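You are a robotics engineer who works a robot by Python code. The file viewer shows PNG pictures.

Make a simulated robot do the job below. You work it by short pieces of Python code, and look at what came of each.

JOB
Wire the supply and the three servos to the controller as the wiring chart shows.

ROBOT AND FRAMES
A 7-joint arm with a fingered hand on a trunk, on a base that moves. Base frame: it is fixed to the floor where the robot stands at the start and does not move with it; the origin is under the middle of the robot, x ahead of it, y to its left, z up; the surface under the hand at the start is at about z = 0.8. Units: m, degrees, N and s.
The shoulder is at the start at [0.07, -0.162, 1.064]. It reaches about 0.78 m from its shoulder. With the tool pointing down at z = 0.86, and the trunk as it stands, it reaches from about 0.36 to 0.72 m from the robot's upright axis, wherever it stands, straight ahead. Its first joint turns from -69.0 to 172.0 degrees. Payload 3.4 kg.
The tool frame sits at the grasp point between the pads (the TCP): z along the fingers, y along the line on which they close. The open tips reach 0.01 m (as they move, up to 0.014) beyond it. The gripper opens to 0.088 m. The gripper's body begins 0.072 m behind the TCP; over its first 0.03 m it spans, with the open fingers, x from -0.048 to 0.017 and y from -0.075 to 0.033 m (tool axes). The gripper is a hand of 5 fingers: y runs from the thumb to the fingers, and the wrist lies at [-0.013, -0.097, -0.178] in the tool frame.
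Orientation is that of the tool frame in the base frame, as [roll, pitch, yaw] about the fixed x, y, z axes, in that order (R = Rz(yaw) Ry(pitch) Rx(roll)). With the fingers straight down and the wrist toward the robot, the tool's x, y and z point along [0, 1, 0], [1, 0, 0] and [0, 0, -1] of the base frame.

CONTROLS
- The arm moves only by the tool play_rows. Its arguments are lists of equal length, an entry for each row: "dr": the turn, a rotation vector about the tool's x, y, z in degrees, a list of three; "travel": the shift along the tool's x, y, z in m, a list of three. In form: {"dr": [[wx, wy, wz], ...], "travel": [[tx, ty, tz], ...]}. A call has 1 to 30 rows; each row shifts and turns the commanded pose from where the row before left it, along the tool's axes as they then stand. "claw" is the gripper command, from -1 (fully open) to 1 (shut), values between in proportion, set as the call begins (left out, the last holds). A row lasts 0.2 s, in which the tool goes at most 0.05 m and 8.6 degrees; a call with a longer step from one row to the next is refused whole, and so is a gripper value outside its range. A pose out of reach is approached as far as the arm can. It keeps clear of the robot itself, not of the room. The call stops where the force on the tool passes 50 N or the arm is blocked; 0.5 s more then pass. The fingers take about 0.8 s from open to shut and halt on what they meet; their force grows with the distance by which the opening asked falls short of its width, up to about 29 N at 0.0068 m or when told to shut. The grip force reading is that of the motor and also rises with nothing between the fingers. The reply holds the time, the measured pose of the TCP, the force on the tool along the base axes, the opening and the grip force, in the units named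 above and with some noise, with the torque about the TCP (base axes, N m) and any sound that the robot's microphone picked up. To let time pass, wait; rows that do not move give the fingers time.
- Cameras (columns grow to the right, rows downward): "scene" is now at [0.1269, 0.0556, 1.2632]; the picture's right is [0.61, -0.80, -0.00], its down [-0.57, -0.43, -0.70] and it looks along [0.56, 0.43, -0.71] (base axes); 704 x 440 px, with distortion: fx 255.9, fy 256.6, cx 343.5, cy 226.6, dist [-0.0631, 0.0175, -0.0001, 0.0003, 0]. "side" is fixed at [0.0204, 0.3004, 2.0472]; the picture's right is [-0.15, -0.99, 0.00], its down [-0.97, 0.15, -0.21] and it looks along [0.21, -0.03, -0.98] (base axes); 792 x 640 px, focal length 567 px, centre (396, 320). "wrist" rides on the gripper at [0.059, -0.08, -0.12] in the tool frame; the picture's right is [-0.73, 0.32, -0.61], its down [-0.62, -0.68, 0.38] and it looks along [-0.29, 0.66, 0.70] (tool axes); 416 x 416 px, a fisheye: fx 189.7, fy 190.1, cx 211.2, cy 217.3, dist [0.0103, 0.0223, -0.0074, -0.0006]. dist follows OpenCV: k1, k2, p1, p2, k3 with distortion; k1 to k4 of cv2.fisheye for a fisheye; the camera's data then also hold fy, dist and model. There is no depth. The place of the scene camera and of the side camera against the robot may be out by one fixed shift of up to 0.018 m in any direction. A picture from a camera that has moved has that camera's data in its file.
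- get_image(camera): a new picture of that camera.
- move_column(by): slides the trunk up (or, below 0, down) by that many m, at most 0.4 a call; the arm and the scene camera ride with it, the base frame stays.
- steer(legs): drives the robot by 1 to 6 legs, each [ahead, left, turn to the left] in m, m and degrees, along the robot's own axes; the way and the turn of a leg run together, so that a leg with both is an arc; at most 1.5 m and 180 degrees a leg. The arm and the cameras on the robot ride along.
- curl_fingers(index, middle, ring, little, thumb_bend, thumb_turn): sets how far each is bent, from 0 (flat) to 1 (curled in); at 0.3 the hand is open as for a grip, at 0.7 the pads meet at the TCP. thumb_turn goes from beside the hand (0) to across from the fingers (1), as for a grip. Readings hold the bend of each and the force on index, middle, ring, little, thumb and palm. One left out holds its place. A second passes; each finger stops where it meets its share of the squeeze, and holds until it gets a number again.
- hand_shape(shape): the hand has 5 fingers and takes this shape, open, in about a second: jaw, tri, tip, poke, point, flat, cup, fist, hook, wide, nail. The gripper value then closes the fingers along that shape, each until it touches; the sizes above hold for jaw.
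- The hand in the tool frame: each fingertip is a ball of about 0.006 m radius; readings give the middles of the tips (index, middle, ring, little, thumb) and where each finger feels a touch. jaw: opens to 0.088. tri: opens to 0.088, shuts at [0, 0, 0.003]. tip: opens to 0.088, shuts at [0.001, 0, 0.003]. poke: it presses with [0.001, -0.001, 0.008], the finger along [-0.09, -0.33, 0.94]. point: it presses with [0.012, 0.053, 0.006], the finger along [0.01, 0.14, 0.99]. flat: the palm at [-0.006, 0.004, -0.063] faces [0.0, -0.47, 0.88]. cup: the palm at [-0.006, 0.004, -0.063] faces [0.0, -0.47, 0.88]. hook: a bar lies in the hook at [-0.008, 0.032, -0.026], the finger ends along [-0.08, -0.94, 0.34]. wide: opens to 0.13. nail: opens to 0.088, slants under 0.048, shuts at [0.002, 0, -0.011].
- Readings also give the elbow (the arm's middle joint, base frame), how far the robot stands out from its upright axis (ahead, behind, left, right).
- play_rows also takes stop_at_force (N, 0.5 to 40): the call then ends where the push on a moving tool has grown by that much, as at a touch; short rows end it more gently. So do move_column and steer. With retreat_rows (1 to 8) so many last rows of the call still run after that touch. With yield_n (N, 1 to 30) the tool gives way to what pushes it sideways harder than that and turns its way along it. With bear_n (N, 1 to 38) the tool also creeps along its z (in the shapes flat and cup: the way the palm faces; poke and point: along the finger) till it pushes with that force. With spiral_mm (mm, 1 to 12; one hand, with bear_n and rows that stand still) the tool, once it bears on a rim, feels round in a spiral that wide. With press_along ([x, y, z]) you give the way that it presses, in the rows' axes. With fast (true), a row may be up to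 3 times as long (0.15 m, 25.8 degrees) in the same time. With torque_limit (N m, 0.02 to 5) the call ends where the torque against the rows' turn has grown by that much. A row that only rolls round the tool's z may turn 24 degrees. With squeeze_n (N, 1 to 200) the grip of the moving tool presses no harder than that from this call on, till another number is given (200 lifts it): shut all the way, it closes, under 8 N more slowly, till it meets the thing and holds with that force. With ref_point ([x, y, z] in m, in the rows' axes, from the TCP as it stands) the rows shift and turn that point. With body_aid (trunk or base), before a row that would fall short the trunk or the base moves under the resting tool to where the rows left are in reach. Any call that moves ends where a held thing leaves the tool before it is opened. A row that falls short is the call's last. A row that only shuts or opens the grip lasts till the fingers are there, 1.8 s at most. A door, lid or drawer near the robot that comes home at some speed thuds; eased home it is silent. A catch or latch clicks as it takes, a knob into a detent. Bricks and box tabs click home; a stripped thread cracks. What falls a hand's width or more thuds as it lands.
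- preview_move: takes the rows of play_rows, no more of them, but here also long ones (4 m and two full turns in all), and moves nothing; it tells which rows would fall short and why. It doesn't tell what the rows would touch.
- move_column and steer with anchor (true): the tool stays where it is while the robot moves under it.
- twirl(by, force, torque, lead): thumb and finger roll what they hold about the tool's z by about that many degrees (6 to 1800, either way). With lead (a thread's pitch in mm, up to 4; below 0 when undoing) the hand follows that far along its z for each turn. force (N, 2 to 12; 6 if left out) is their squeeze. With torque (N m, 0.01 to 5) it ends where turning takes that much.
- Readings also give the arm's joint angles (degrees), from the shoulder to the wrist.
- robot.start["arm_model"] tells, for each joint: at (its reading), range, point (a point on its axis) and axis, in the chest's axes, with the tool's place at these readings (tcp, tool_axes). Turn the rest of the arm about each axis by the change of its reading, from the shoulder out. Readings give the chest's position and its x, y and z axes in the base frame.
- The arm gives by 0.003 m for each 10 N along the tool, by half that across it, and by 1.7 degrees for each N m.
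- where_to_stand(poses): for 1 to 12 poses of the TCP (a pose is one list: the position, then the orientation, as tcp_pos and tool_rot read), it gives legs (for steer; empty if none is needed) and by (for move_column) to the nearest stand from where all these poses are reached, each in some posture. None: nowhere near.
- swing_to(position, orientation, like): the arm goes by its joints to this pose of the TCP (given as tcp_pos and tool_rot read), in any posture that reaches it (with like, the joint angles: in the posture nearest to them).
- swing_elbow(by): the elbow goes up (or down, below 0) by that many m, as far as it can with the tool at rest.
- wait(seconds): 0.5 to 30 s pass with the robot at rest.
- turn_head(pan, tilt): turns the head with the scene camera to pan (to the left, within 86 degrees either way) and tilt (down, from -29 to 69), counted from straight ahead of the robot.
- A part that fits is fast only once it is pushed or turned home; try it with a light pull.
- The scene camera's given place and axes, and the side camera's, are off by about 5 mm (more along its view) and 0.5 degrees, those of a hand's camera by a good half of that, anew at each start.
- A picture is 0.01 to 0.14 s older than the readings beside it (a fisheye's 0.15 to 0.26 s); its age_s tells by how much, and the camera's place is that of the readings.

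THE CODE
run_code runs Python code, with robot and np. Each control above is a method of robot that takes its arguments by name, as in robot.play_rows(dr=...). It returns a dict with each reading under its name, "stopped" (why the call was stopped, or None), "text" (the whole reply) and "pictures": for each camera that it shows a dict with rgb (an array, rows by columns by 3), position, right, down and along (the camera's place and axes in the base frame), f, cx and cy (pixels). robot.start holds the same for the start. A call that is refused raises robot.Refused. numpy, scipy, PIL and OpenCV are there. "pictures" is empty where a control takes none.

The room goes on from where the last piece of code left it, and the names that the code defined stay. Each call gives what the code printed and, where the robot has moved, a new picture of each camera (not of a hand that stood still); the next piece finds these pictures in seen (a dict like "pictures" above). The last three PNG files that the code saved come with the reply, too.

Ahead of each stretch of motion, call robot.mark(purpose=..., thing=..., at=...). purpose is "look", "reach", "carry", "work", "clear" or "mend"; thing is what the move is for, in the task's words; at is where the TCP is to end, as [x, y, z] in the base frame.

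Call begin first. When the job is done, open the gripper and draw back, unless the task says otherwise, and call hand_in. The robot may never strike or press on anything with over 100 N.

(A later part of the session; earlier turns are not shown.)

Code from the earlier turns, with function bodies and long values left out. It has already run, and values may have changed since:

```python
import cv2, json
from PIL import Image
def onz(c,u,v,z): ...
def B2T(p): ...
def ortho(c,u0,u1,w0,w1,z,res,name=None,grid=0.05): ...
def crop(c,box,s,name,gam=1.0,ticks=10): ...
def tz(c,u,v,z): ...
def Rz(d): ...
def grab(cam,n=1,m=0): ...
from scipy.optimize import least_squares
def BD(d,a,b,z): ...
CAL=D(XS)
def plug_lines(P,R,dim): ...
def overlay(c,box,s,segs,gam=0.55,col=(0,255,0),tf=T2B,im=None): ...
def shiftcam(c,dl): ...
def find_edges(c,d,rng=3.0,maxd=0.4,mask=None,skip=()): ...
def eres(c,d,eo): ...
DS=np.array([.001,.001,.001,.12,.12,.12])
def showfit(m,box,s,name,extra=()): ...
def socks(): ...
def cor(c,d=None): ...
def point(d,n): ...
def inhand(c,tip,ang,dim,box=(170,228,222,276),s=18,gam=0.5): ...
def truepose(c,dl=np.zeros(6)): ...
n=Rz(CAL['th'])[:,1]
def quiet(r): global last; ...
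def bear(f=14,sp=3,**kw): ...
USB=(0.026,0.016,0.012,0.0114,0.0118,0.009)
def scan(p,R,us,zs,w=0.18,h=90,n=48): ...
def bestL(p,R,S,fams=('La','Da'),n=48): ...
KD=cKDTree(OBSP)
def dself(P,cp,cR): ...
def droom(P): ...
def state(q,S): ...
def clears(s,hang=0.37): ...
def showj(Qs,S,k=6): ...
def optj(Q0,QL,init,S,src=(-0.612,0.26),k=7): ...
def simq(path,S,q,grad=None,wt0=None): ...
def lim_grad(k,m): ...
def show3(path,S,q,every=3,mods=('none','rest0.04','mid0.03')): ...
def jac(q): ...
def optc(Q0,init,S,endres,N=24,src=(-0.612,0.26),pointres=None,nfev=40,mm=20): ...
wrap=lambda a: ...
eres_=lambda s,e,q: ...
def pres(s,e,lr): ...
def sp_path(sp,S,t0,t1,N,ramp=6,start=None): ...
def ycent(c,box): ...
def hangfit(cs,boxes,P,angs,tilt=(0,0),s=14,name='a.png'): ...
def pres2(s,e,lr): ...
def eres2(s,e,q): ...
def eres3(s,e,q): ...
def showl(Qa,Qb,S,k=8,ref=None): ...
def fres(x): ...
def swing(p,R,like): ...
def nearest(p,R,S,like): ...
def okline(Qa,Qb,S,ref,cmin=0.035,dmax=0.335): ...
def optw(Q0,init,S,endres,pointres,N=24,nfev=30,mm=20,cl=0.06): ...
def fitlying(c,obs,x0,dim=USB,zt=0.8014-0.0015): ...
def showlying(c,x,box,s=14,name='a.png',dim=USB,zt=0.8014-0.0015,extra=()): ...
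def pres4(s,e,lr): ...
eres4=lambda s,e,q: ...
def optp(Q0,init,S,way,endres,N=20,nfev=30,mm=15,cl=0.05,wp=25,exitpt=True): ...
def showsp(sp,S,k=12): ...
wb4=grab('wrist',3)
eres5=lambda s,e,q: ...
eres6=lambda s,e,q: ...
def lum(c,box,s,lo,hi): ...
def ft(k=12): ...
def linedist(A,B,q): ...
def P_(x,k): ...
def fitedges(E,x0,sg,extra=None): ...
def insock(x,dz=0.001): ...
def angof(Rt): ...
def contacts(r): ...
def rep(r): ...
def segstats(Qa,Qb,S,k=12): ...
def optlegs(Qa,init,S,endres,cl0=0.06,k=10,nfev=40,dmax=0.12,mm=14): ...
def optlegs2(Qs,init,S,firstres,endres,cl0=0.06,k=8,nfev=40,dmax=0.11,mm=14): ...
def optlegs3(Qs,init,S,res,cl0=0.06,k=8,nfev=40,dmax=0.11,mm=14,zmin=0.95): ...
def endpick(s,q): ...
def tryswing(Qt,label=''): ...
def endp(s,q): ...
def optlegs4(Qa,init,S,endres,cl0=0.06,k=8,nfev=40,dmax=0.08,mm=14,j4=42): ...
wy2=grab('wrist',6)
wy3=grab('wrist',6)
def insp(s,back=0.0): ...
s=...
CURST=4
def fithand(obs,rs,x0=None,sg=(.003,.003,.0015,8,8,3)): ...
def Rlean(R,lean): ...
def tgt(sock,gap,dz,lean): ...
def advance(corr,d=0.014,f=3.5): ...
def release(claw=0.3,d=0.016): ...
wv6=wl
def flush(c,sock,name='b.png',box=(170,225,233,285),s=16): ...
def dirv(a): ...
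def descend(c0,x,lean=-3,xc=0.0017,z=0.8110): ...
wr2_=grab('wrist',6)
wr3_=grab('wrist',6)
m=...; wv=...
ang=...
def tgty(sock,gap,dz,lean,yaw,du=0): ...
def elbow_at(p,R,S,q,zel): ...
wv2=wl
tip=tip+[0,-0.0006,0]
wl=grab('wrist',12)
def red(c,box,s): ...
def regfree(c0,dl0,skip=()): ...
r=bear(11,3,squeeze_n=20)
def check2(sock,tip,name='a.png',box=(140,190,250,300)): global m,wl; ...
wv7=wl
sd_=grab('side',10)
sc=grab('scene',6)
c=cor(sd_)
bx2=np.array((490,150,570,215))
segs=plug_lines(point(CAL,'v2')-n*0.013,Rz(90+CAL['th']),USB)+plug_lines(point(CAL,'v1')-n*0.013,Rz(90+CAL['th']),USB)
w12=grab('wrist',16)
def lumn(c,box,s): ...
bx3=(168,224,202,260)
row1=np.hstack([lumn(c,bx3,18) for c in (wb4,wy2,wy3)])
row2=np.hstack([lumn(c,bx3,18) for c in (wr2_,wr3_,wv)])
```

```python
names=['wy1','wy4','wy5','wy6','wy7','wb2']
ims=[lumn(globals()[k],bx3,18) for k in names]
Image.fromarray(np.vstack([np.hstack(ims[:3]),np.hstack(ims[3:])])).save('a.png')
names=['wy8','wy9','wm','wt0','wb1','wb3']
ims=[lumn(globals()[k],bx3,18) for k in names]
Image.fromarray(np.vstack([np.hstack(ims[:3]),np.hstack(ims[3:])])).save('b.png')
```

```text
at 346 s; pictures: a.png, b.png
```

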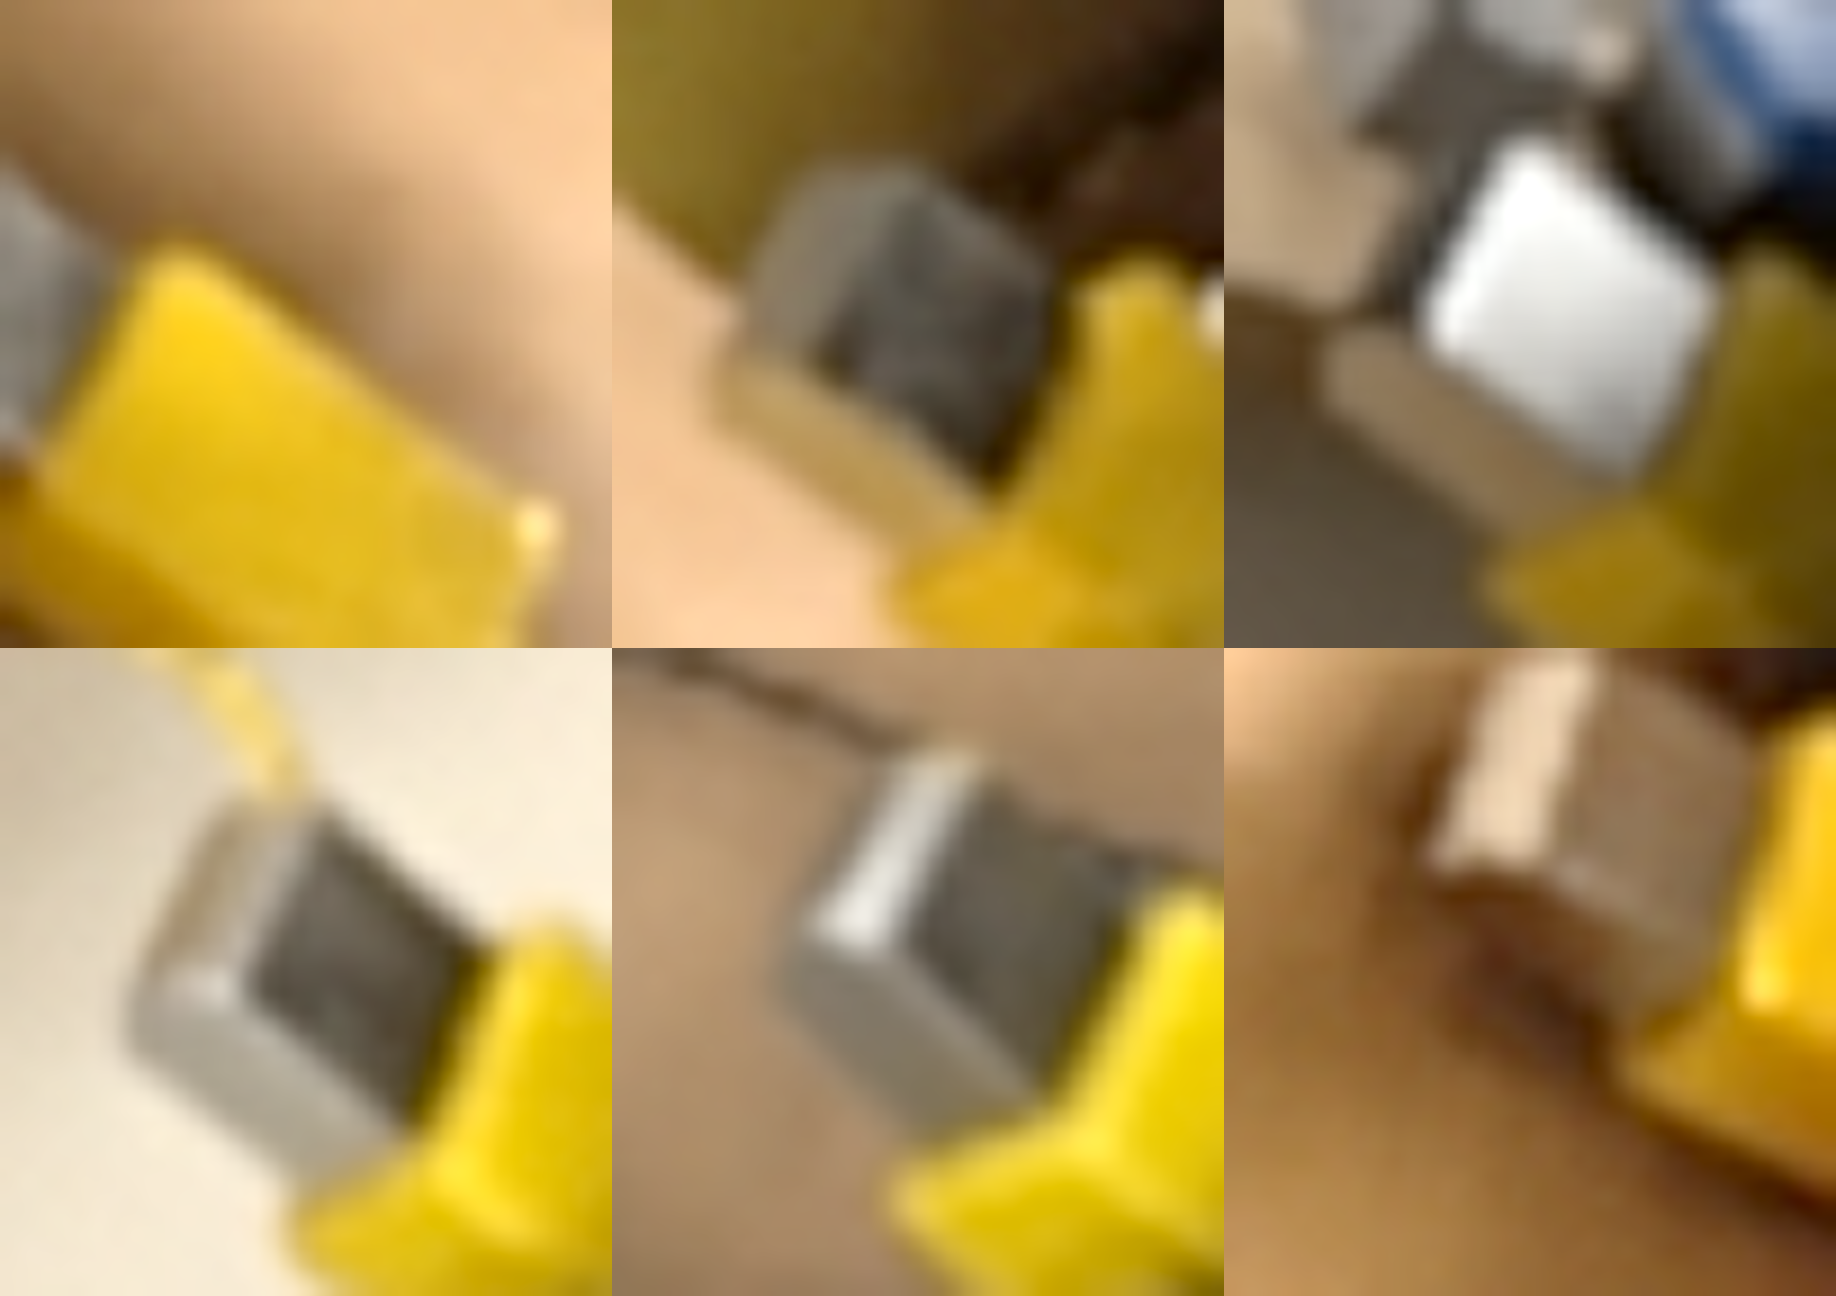

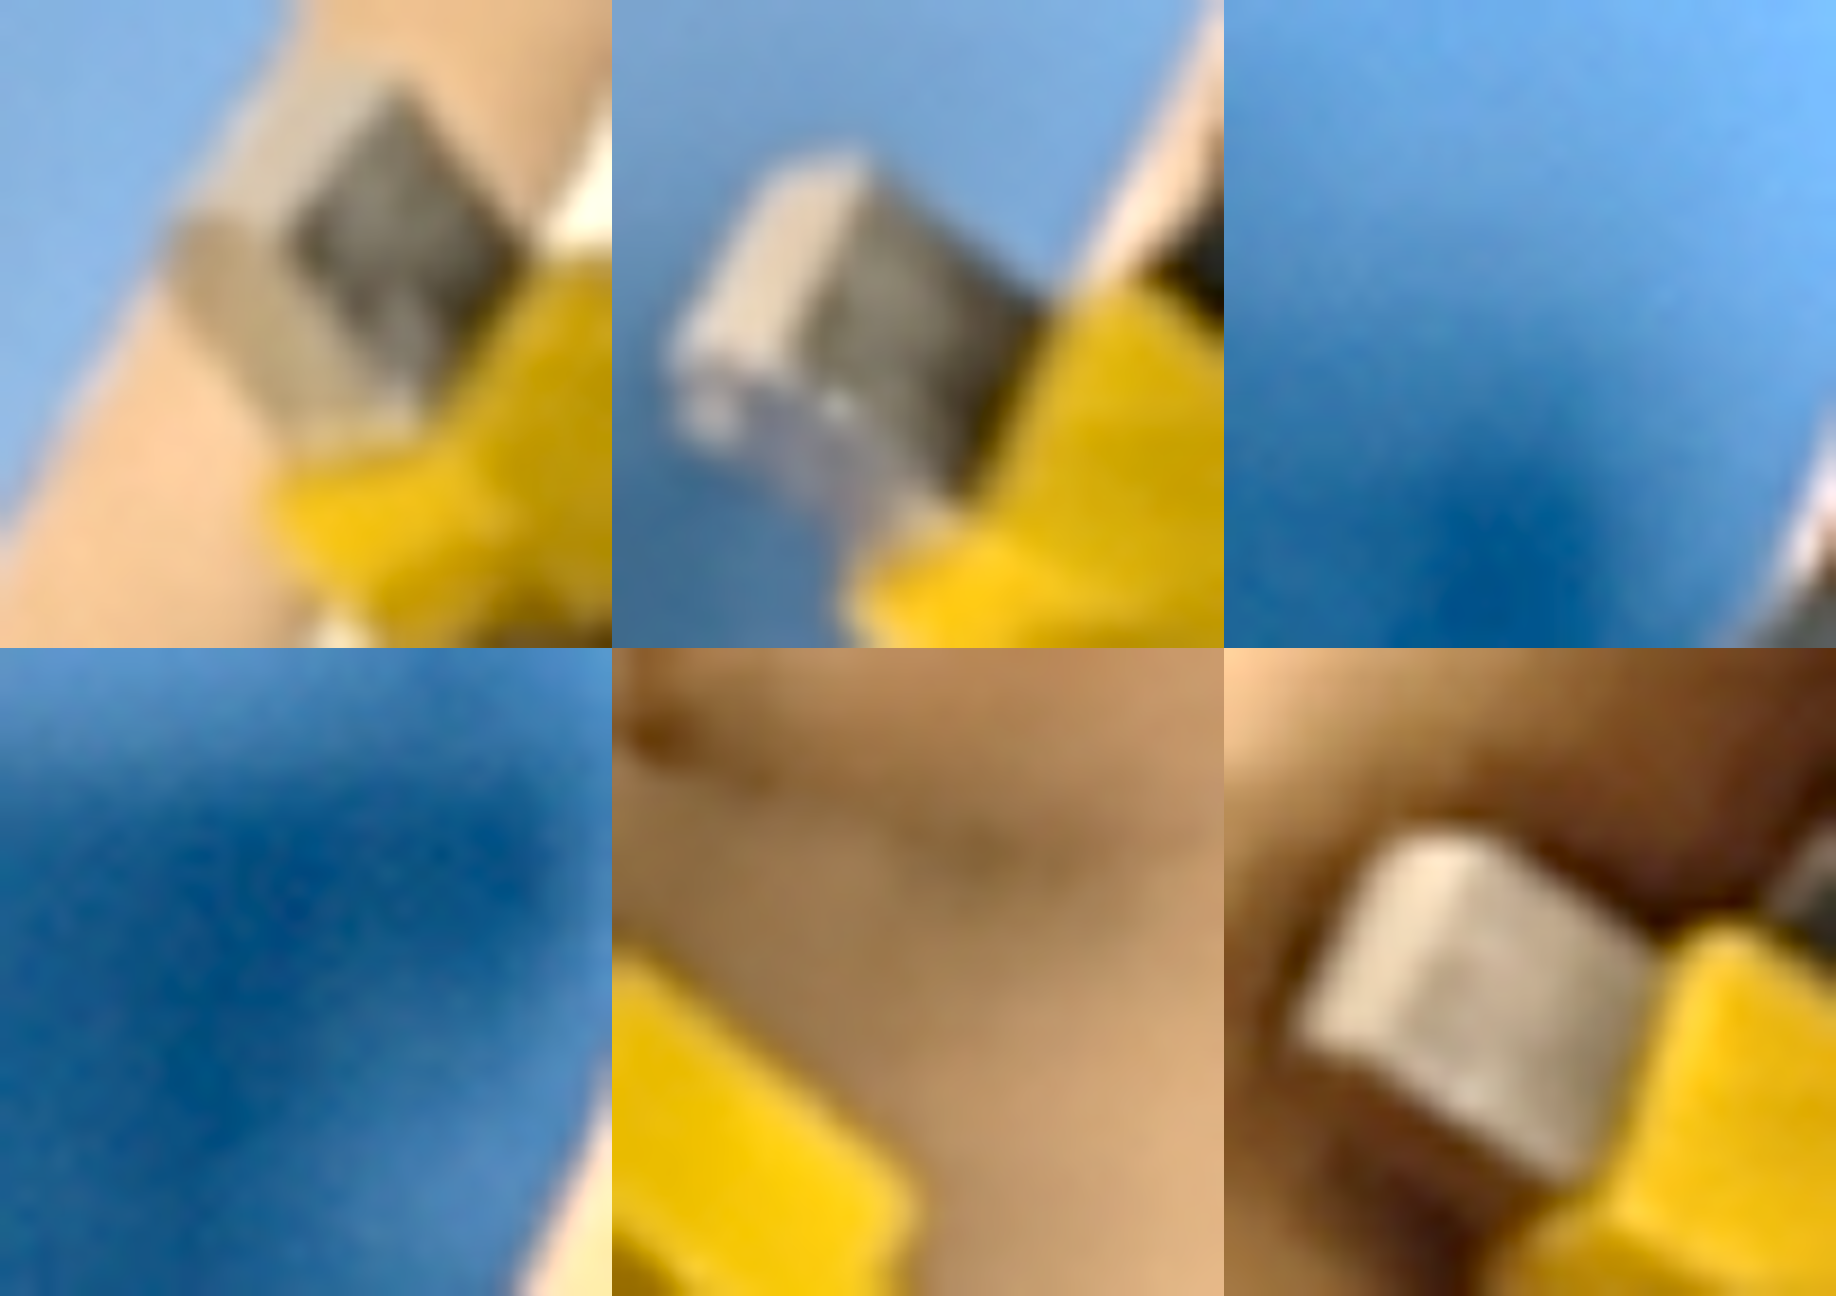

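```python
def regd(c0,dl0):
    c=cor(c0); dl=np.array(dl0,float); sg=np.array([.003,.003,.001,.1,.1,.1])
    for rng in (3.5,2.5,2):
        eo=find_edges(shiftcam(c,dl),CAL,rng)
        def f(x):
            r,w=eres(shiftcam(c,x),CAL,eo); return np.r_[r*w,(x-[0,0,-0.0023,0,0,0])/sg]
        dl=least_squares(f,dl,x_scale=DS,loss='soft_l1',f_scale=1.5).x
    return dl
ims=[]
for c0,hs in ((wv6,'1'),(wv2,'2'),(wv7,'2')):
    dl=regd(c0,m['dl']); cc=shiftcam(cor(c0),dl)
    u0=point(CAL,'v'+hs)[0]
    row=[]
    for z in (CAL['hv'],CAL['hh']):
        im=ortho(cc,u0-0.04,u0+0.04,0.44,0.51,z,0.000135,grid=0); im=(255*np.clip(im/200.,0,1)**0.55).astype(np.uint8)
        def px(P): return (int(round((P[0]-(u0-0.04))/0.000135)),int(round((0.51-P[1])/0.000135)))
        cs=[point(CAL,'v%s.%s'%(hs,s)) if False else BD(CAL,CAL['v0']+(int(hs)-1)*CAL['vp']+a*CAL['vw']/2,b*CAL['dv'],z) for a,b in ((-1,0),(1,0),(1,1),(-1,1))]
        if z==CAL['hv']: cv2.polylines(im,[np.array([px(P) for P in cs])],True,(0,255,0),1)
        else:
            cv2.circle(im,px(point(CAL,'h'+hs)),int(0.016/0.000135),(0,255,0),1); cv2.drawMarker(im,px(point(CAL,'h'+hs)),(255,0,0),0,30,1)
        row.append(im[:518,:592])
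    ims.append(np.vstack(row))
Image.fromarray(np.hstack(ims)).save('a.png')
G=KD.data[(abs(KD.data[:,0]-0.44)<0.008)&(KD.data[:,1]>0.33)&(KD.data[:,1]<0.43)]; print(G.round(3))
```

```text
[[0.432 0.342 1.064]
 [0.442 0.341 1.064]
 [0.44  0.37  0.803]
 [0.44  0.367 0.813]
 [0.44  0.364 0.824]
 [0.44  0.361 0.834]
 [0.44  0.358 0.844]
 [0.44  0.356 0.855]
 [0.44  0.353 0.865]
 [0.44  0.35  0.876]
 [0.44  0.347 0.886]
 [0.44  0.344 0.896]
 [0.44  0.341 0.907]
 [0.44  0.338 0.917]
 [0.44  0.335 0.927]
 [0.44  0.332 0.938]
 [0.44  0.353 0.803]
 [0.44  0.351 0.813]
 [0.44  0.349 0.824]
 [0.44  0.347 0.834]
 [0.44  0.345 0.844]
 [0.44  0.343 0.855]
 [0.44  0.341 0.865]
 [0.44  0.339 0.876]
 [0.44  0.337 0.886]
 [0.44  0.335 0.896]
 [0.44  0.333 0.907]
 [0.44  0.331 0.917]
 [0.44  0.336 0.803]
 [0.44  0.335 0.813]
 [0.44  0.333 0.824]
 [0.44  0.332 0.834]
 [0.44  0.331 0.844]]
at 346 s; pictures: a.png
```

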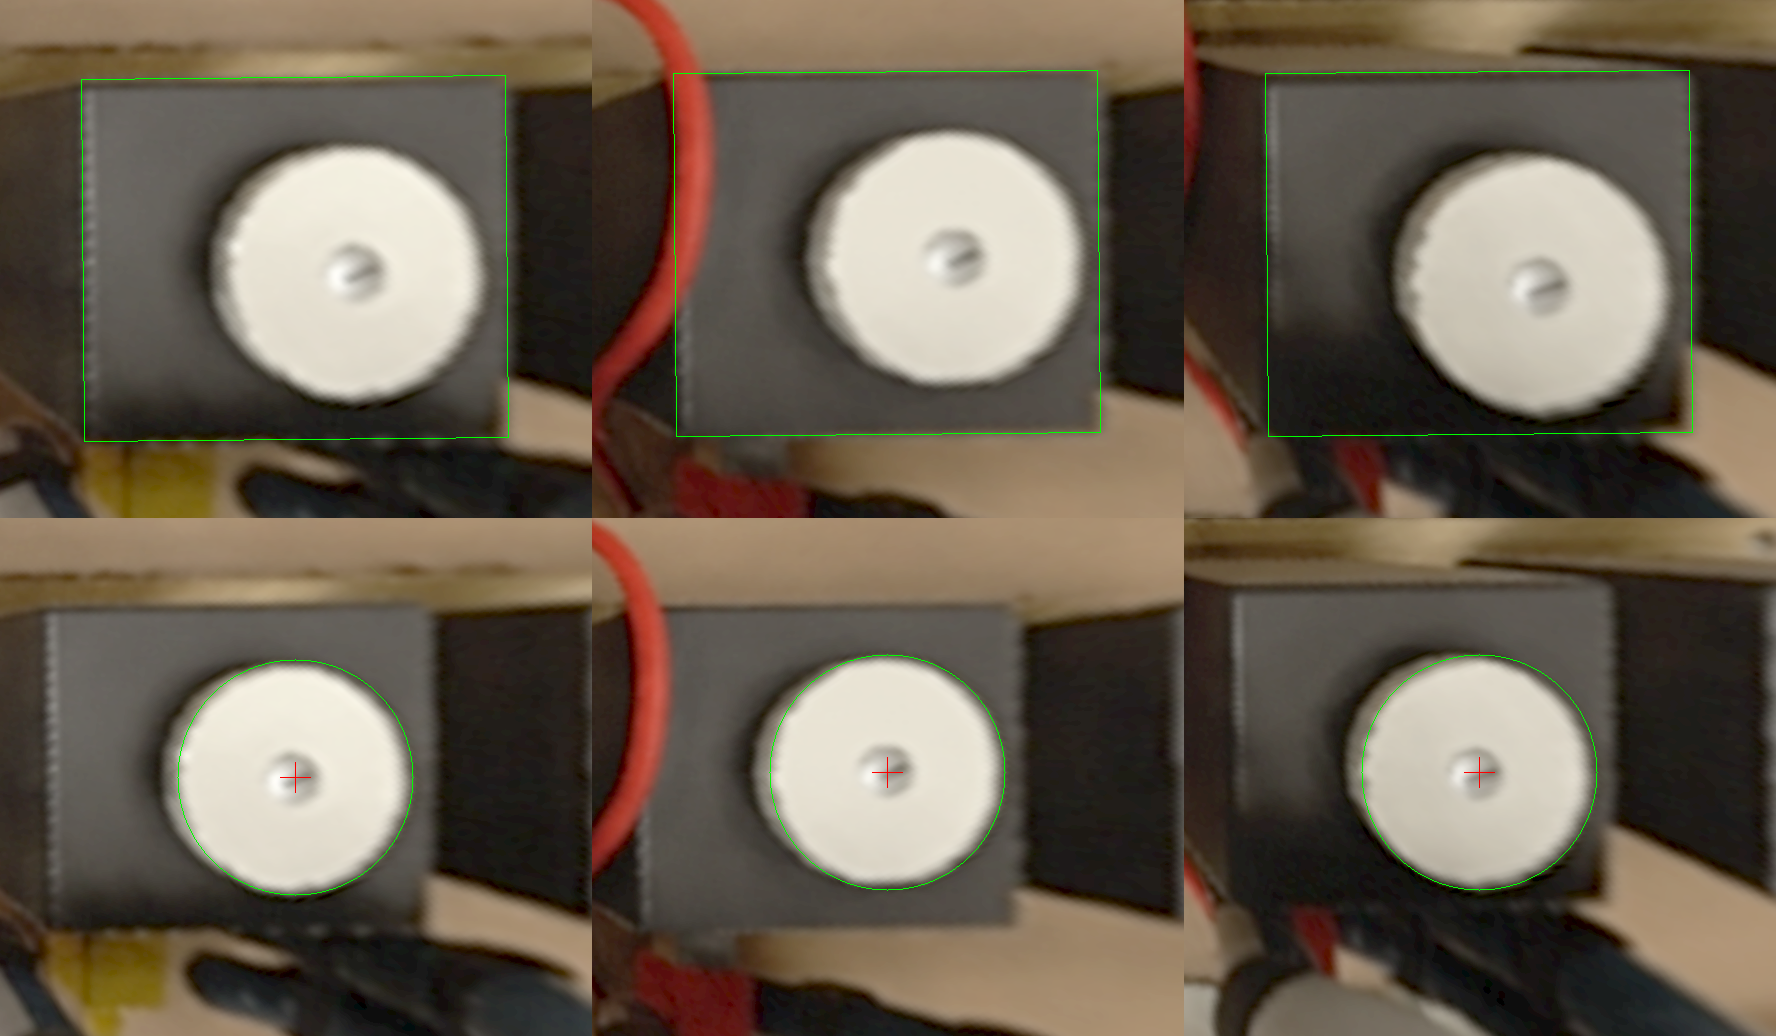

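```python
import inspect
cw=grab('wrist',6); cs=grab('scene',6); cd=grab('side',6)
crop(cw,(130,180,270,310),8,'a.png',gam=0.6)
Image.fromarray(cv2.resize(cs['rgb'],None,fx=2,fy=2,interpolation=cv2.INTER_CUBIC)).save('b.png')
Image.fromarray(cv2.resize(cd['rgb'],None,fx=2,fy=2,interpolation=cv2.INTER_CUBIC)).save('c.png')
```

```text
at 346 s; pictures: a.png, b.png, c.png
```

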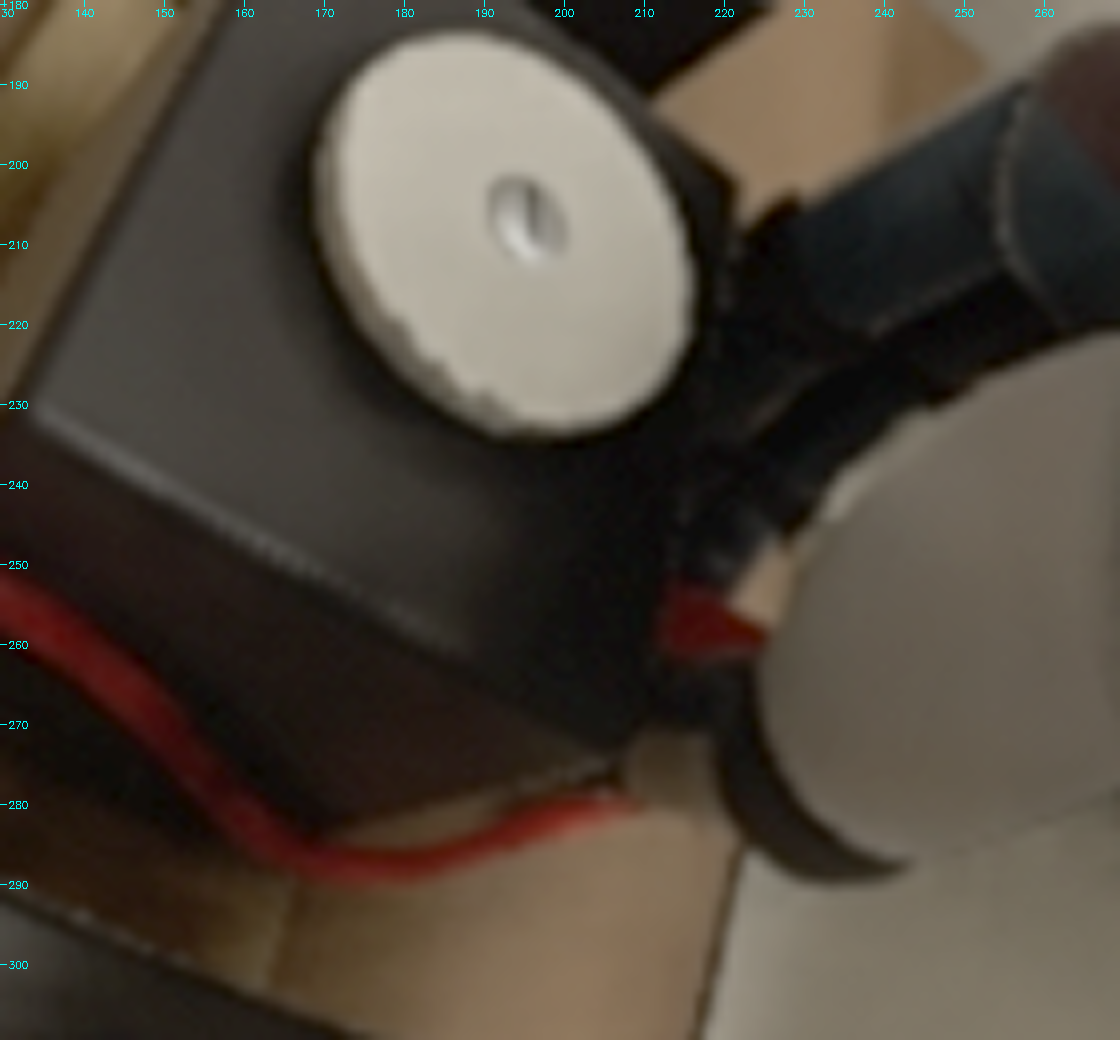

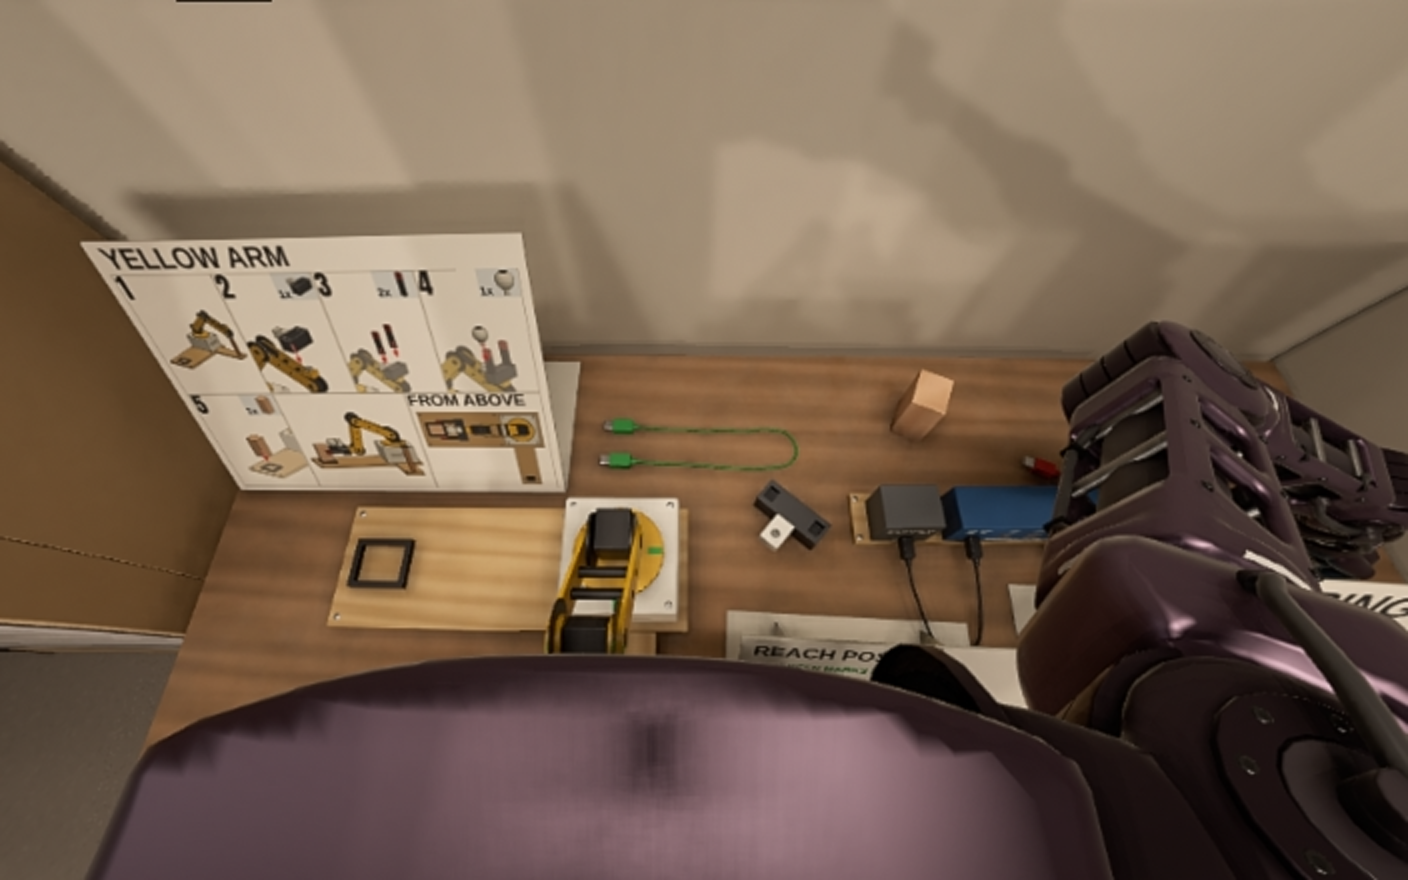

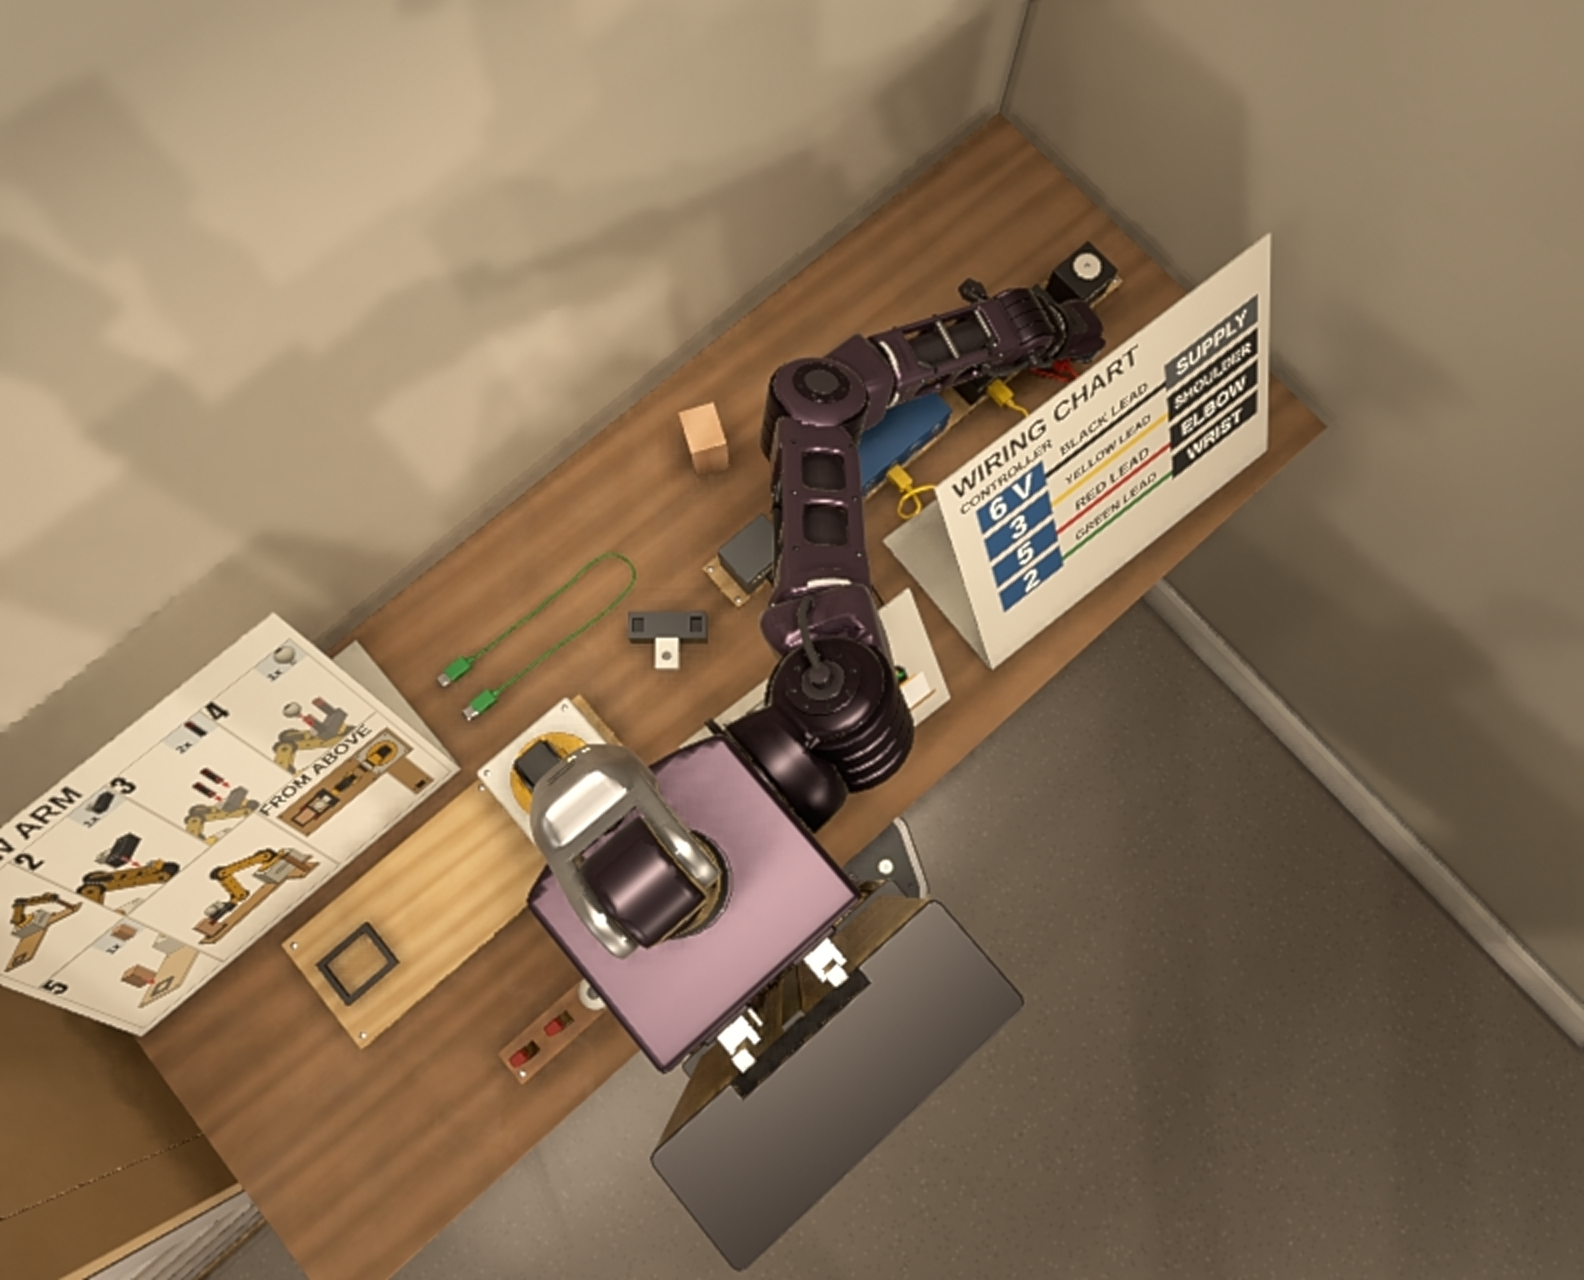

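```python
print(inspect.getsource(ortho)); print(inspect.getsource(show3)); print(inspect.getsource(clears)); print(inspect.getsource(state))
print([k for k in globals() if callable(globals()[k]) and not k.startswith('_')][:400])
crop(cd,(470,150,570,220),16,'a.png',gam=0.7)
Image.fromarray(cv2.resize((255*(cw['rgb']/255.)**0.6).astype(np.uint8),None,fx=3,fy=3,interpolation=cv2.INTER_CUBIC)).save('b.png')
```

```text
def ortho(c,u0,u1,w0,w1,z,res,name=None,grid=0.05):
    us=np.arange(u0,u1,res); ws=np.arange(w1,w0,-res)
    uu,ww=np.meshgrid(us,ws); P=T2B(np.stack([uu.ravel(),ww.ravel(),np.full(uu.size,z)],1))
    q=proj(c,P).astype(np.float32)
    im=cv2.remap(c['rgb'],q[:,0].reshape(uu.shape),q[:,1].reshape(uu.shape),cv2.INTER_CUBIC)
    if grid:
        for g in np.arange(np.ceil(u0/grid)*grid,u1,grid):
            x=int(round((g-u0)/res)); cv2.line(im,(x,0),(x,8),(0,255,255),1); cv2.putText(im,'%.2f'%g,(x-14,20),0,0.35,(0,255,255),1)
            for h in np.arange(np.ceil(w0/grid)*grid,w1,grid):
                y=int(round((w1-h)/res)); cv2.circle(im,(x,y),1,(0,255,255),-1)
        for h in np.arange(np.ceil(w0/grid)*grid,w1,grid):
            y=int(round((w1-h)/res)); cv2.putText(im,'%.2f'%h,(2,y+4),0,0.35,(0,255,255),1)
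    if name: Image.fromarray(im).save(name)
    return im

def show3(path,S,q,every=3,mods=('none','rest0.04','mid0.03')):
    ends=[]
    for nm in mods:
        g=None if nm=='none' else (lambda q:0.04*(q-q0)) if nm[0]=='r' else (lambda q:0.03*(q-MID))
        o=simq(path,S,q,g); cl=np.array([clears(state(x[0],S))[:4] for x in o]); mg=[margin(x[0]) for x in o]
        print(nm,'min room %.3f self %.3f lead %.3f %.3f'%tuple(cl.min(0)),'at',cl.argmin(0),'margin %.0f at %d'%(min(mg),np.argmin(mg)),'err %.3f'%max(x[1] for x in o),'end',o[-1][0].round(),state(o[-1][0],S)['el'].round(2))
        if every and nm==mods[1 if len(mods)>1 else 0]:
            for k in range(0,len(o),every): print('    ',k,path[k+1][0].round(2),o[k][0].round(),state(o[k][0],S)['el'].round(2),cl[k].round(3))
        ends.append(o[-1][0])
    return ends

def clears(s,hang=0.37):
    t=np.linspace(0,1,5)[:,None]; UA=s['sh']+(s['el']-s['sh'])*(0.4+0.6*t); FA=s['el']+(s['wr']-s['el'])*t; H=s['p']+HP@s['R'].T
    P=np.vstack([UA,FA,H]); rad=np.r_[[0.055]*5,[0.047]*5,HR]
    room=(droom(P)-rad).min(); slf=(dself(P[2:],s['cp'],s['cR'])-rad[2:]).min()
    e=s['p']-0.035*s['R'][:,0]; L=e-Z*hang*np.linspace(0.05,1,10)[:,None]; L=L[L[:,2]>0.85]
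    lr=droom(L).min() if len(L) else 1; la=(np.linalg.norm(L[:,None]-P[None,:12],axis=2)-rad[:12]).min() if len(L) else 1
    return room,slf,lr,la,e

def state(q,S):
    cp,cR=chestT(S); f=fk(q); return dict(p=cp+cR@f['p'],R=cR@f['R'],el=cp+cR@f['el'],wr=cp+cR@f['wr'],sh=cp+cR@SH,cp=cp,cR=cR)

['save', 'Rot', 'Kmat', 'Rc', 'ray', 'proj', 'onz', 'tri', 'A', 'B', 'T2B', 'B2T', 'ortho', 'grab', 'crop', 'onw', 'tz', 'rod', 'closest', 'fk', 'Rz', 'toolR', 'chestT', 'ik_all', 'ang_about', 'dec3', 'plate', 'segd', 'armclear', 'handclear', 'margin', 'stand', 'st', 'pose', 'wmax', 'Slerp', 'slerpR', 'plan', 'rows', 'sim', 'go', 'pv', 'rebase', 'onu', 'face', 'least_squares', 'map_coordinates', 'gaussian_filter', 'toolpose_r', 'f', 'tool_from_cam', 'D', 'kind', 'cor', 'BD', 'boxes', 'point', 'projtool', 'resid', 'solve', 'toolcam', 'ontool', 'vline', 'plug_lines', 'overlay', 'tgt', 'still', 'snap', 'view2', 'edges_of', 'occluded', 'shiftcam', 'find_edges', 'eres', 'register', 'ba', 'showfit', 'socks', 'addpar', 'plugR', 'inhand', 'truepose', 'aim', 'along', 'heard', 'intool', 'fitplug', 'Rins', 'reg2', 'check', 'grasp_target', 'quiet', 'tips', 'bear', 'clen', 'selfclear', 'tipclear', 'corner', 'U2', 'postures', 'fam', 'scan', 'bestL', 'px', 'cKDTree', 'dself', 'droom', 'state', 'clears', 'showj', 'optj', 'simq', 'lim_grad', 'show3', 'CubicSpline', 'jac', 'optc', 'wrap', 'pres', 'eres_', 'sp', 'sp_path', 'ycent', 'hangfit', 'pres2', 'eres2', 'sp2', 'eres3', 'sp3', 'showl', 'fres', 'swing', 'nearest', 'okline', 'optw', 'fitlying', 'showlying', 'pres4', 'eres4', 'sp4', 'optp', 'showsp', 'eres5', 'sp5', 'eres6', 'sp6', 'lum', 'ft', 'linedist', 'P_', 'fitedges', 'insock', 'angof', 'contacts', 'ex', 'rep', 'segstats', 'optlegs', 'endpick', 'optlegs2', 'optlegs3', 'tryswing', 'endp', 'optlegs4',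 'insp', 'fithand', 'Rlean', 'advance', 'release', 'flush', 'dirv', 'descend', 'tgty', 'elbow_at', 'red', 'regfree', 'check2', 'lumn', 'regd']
at 346 s; pictures: a.png, b.png
```

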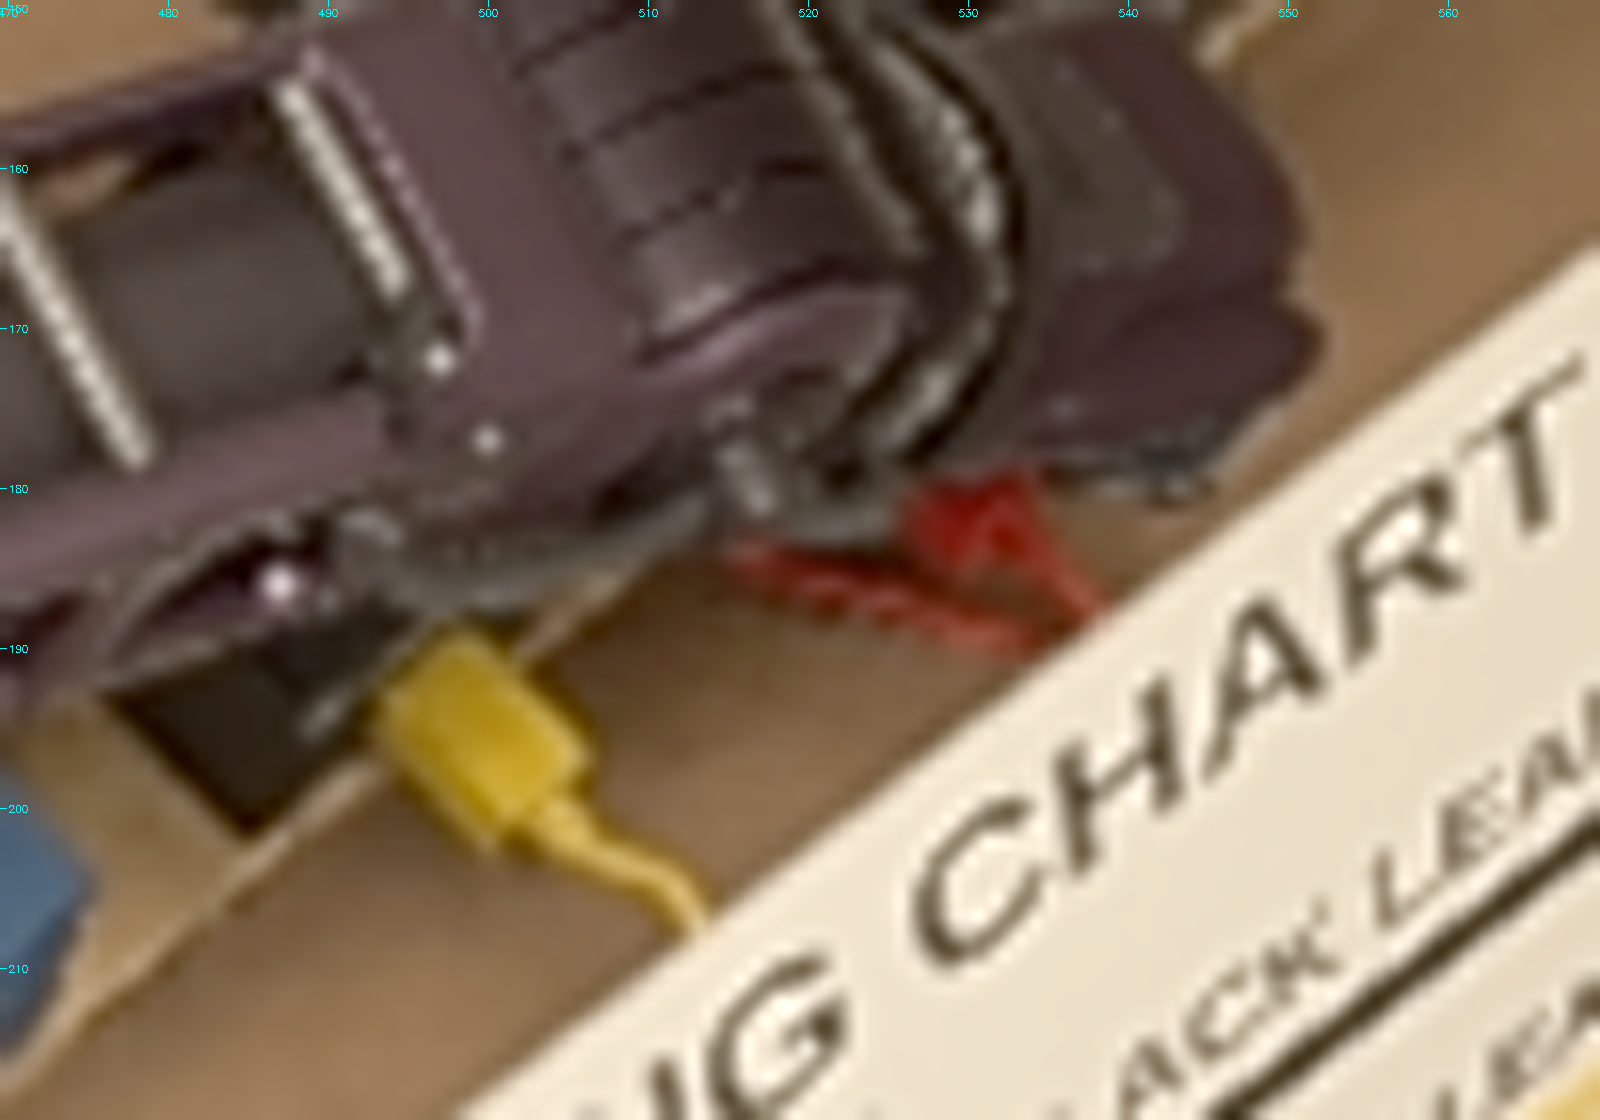

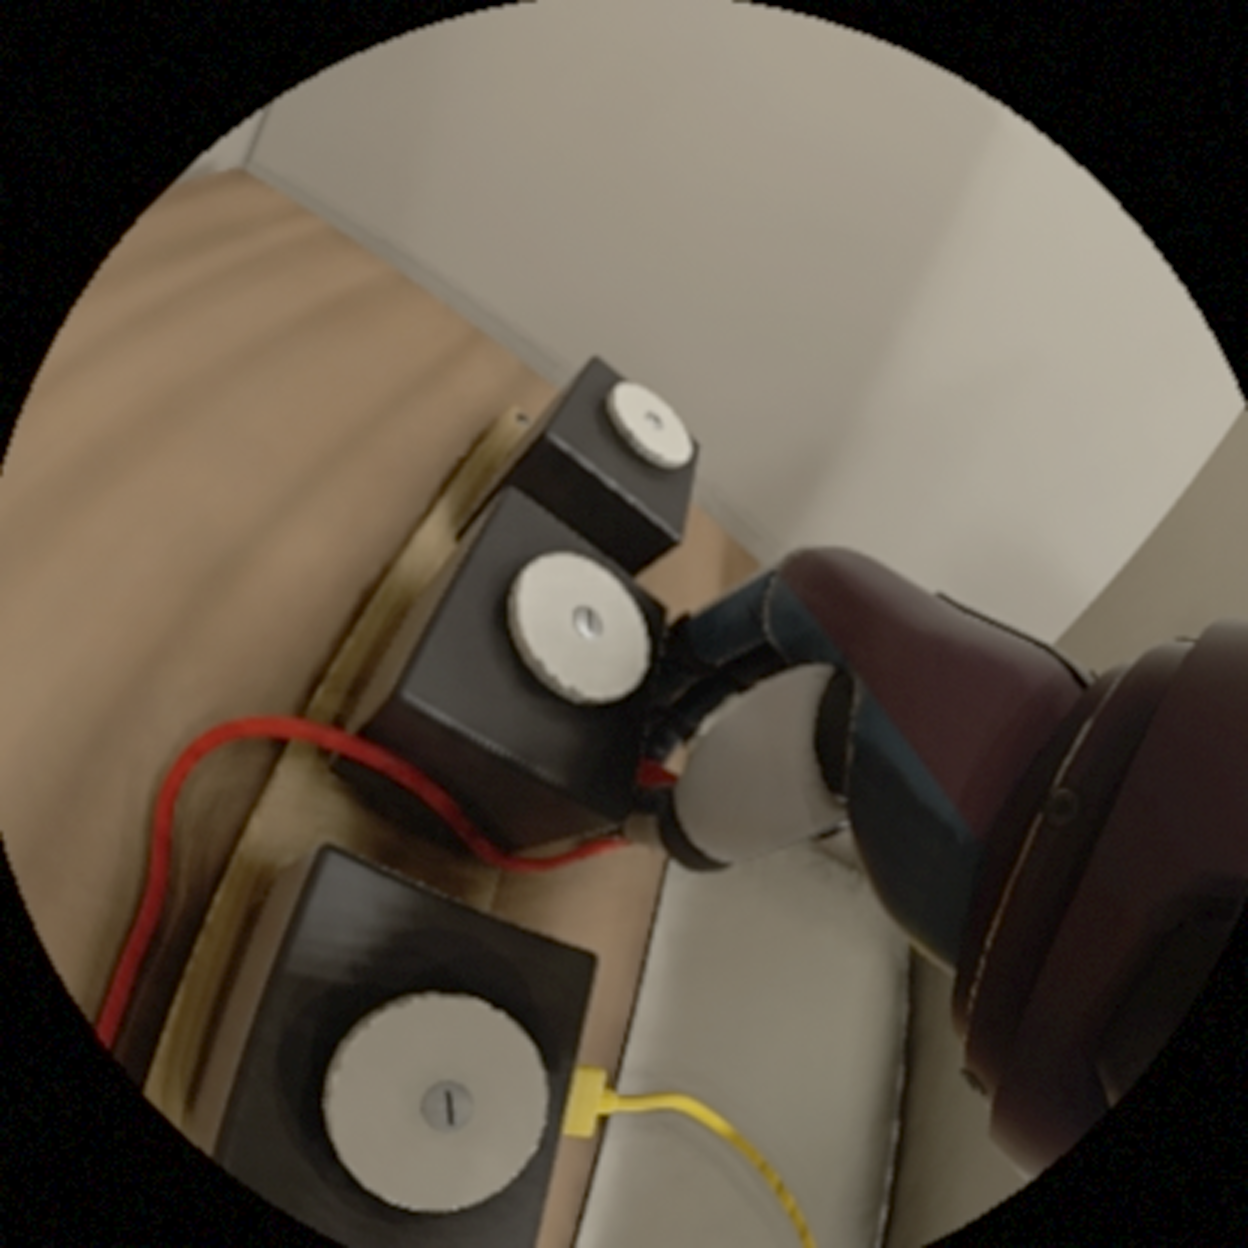

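```python
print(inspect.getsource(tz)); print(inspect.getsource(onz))
cdc=cor(cd); cw['st']=CURST; cwc=shiftcam(cor(cw),m['dl'])
for z in (0.8035,0.810):
    print(z,[B2T(onz(cdc,p_,z)).round(3) for p_ in [(515.5,184),(522,186),(529,188.5),(534,190.5)]])
    print(z,[B2T(onz(cwc,p_,z)).round(3) for p_ in [(160,280),(168,286),(178,287.5),(190,284.5),(200,281.5),(208,280)]])
print([B2T(onz(cdc,p_,0.83)).round(3) for p_ in [(531,182),(534,184.5),(538,188)]])
print([B2T(onz(cwc,p_,0.8014)).round(3) for p_ in [(222,290),(218,310),(205,360)]], [B2T(onz(cwc,p_,0.811)).round(4) for p_ in [(165,290),(163,300)]])
```

```text
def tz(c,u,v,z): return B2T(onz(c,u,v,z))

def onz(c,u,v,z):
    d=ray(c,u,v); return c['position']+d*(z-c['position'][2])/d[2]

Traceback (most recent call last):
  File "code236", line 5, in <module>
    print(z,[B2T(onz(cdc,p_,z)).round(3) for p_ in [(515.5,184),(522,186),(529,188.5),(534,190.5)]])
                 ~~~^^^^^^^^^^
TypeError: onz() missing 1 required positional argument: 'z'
at 346 s; pictures: none, as the robot has not moved
```

```python
for z in (0.8035,0.810):
    print(z,[tz(cdc,*p_,z).round(3) for p_ in [(515.5,184),(522,186),(529,188.5),(534,190.5)]])
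    print(z,[tz(cwc,*p_,z).round(3) for p_ in [(160,280),(168,286),(178,287.5),(190,284.5),(200,281.5),(208,280)]])
print([tz(cdc,*p_,0.83).round(3) for p_ in [(531,182),(534,184.5),(538,188)]])
print([tz(cwc,*p_,0.8014).round(3) for p_ in [(222,290),(218,310),(205,360)]], [tz(cwc,*p_,0.811).round(4) for p_ in [(165,290),(163,300)]])
```

```text
0.8035 [array([0.376, 0.439, 0.804]), array([0.384, 0.425, 0.804]), array([0.393, 0.409, 0.804]), array([0.398, 0.398, 0.804])]
0.8035 [array([0.373, 0.454, 0.804]), array([0.371, 0.446, 0.804]), array([0.374, 0.437, 0.804]), array([0.381, 0.426, 0.804]), array([0.388, 0.416, 0.804]), array([0.393, 0.408, 0.804])]
0.81 [array([0.373, 0.438, 0.81 ]), array([0.381, 0.424, 0.81 ]), array([0.389, 0.408, 0.81 ]), array([0.395, 0.397, 0.81 ])]
0.81 [array([0.371, 0.457, 0.81 ]), array([0.369, 0.449, 0.81 ]), array([0.372, 0.44 , 0.81 ]), array([0.379, 0.43 , 0.81 ]), array([0.385, 0.421, 0.81 ]), array([0.39 , 0.413, 0.81 ])]
[array([0.394, 0.413, 0.83 ]), array([0.395, 0.404, 0.83 ]), array([0.396, 0.392, 0.83 ])]
[array([0.391, 0.387, 0.801]), array([0.369, 0.387, 0.801]), array([0.319, 0.391, 0.801])] [array([0.3651, 0.4507, 0.811 ]), array([0.3571, 0.4499, 0.811 ])]
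at 346 s; pictures: none, as the robot has not moved
```

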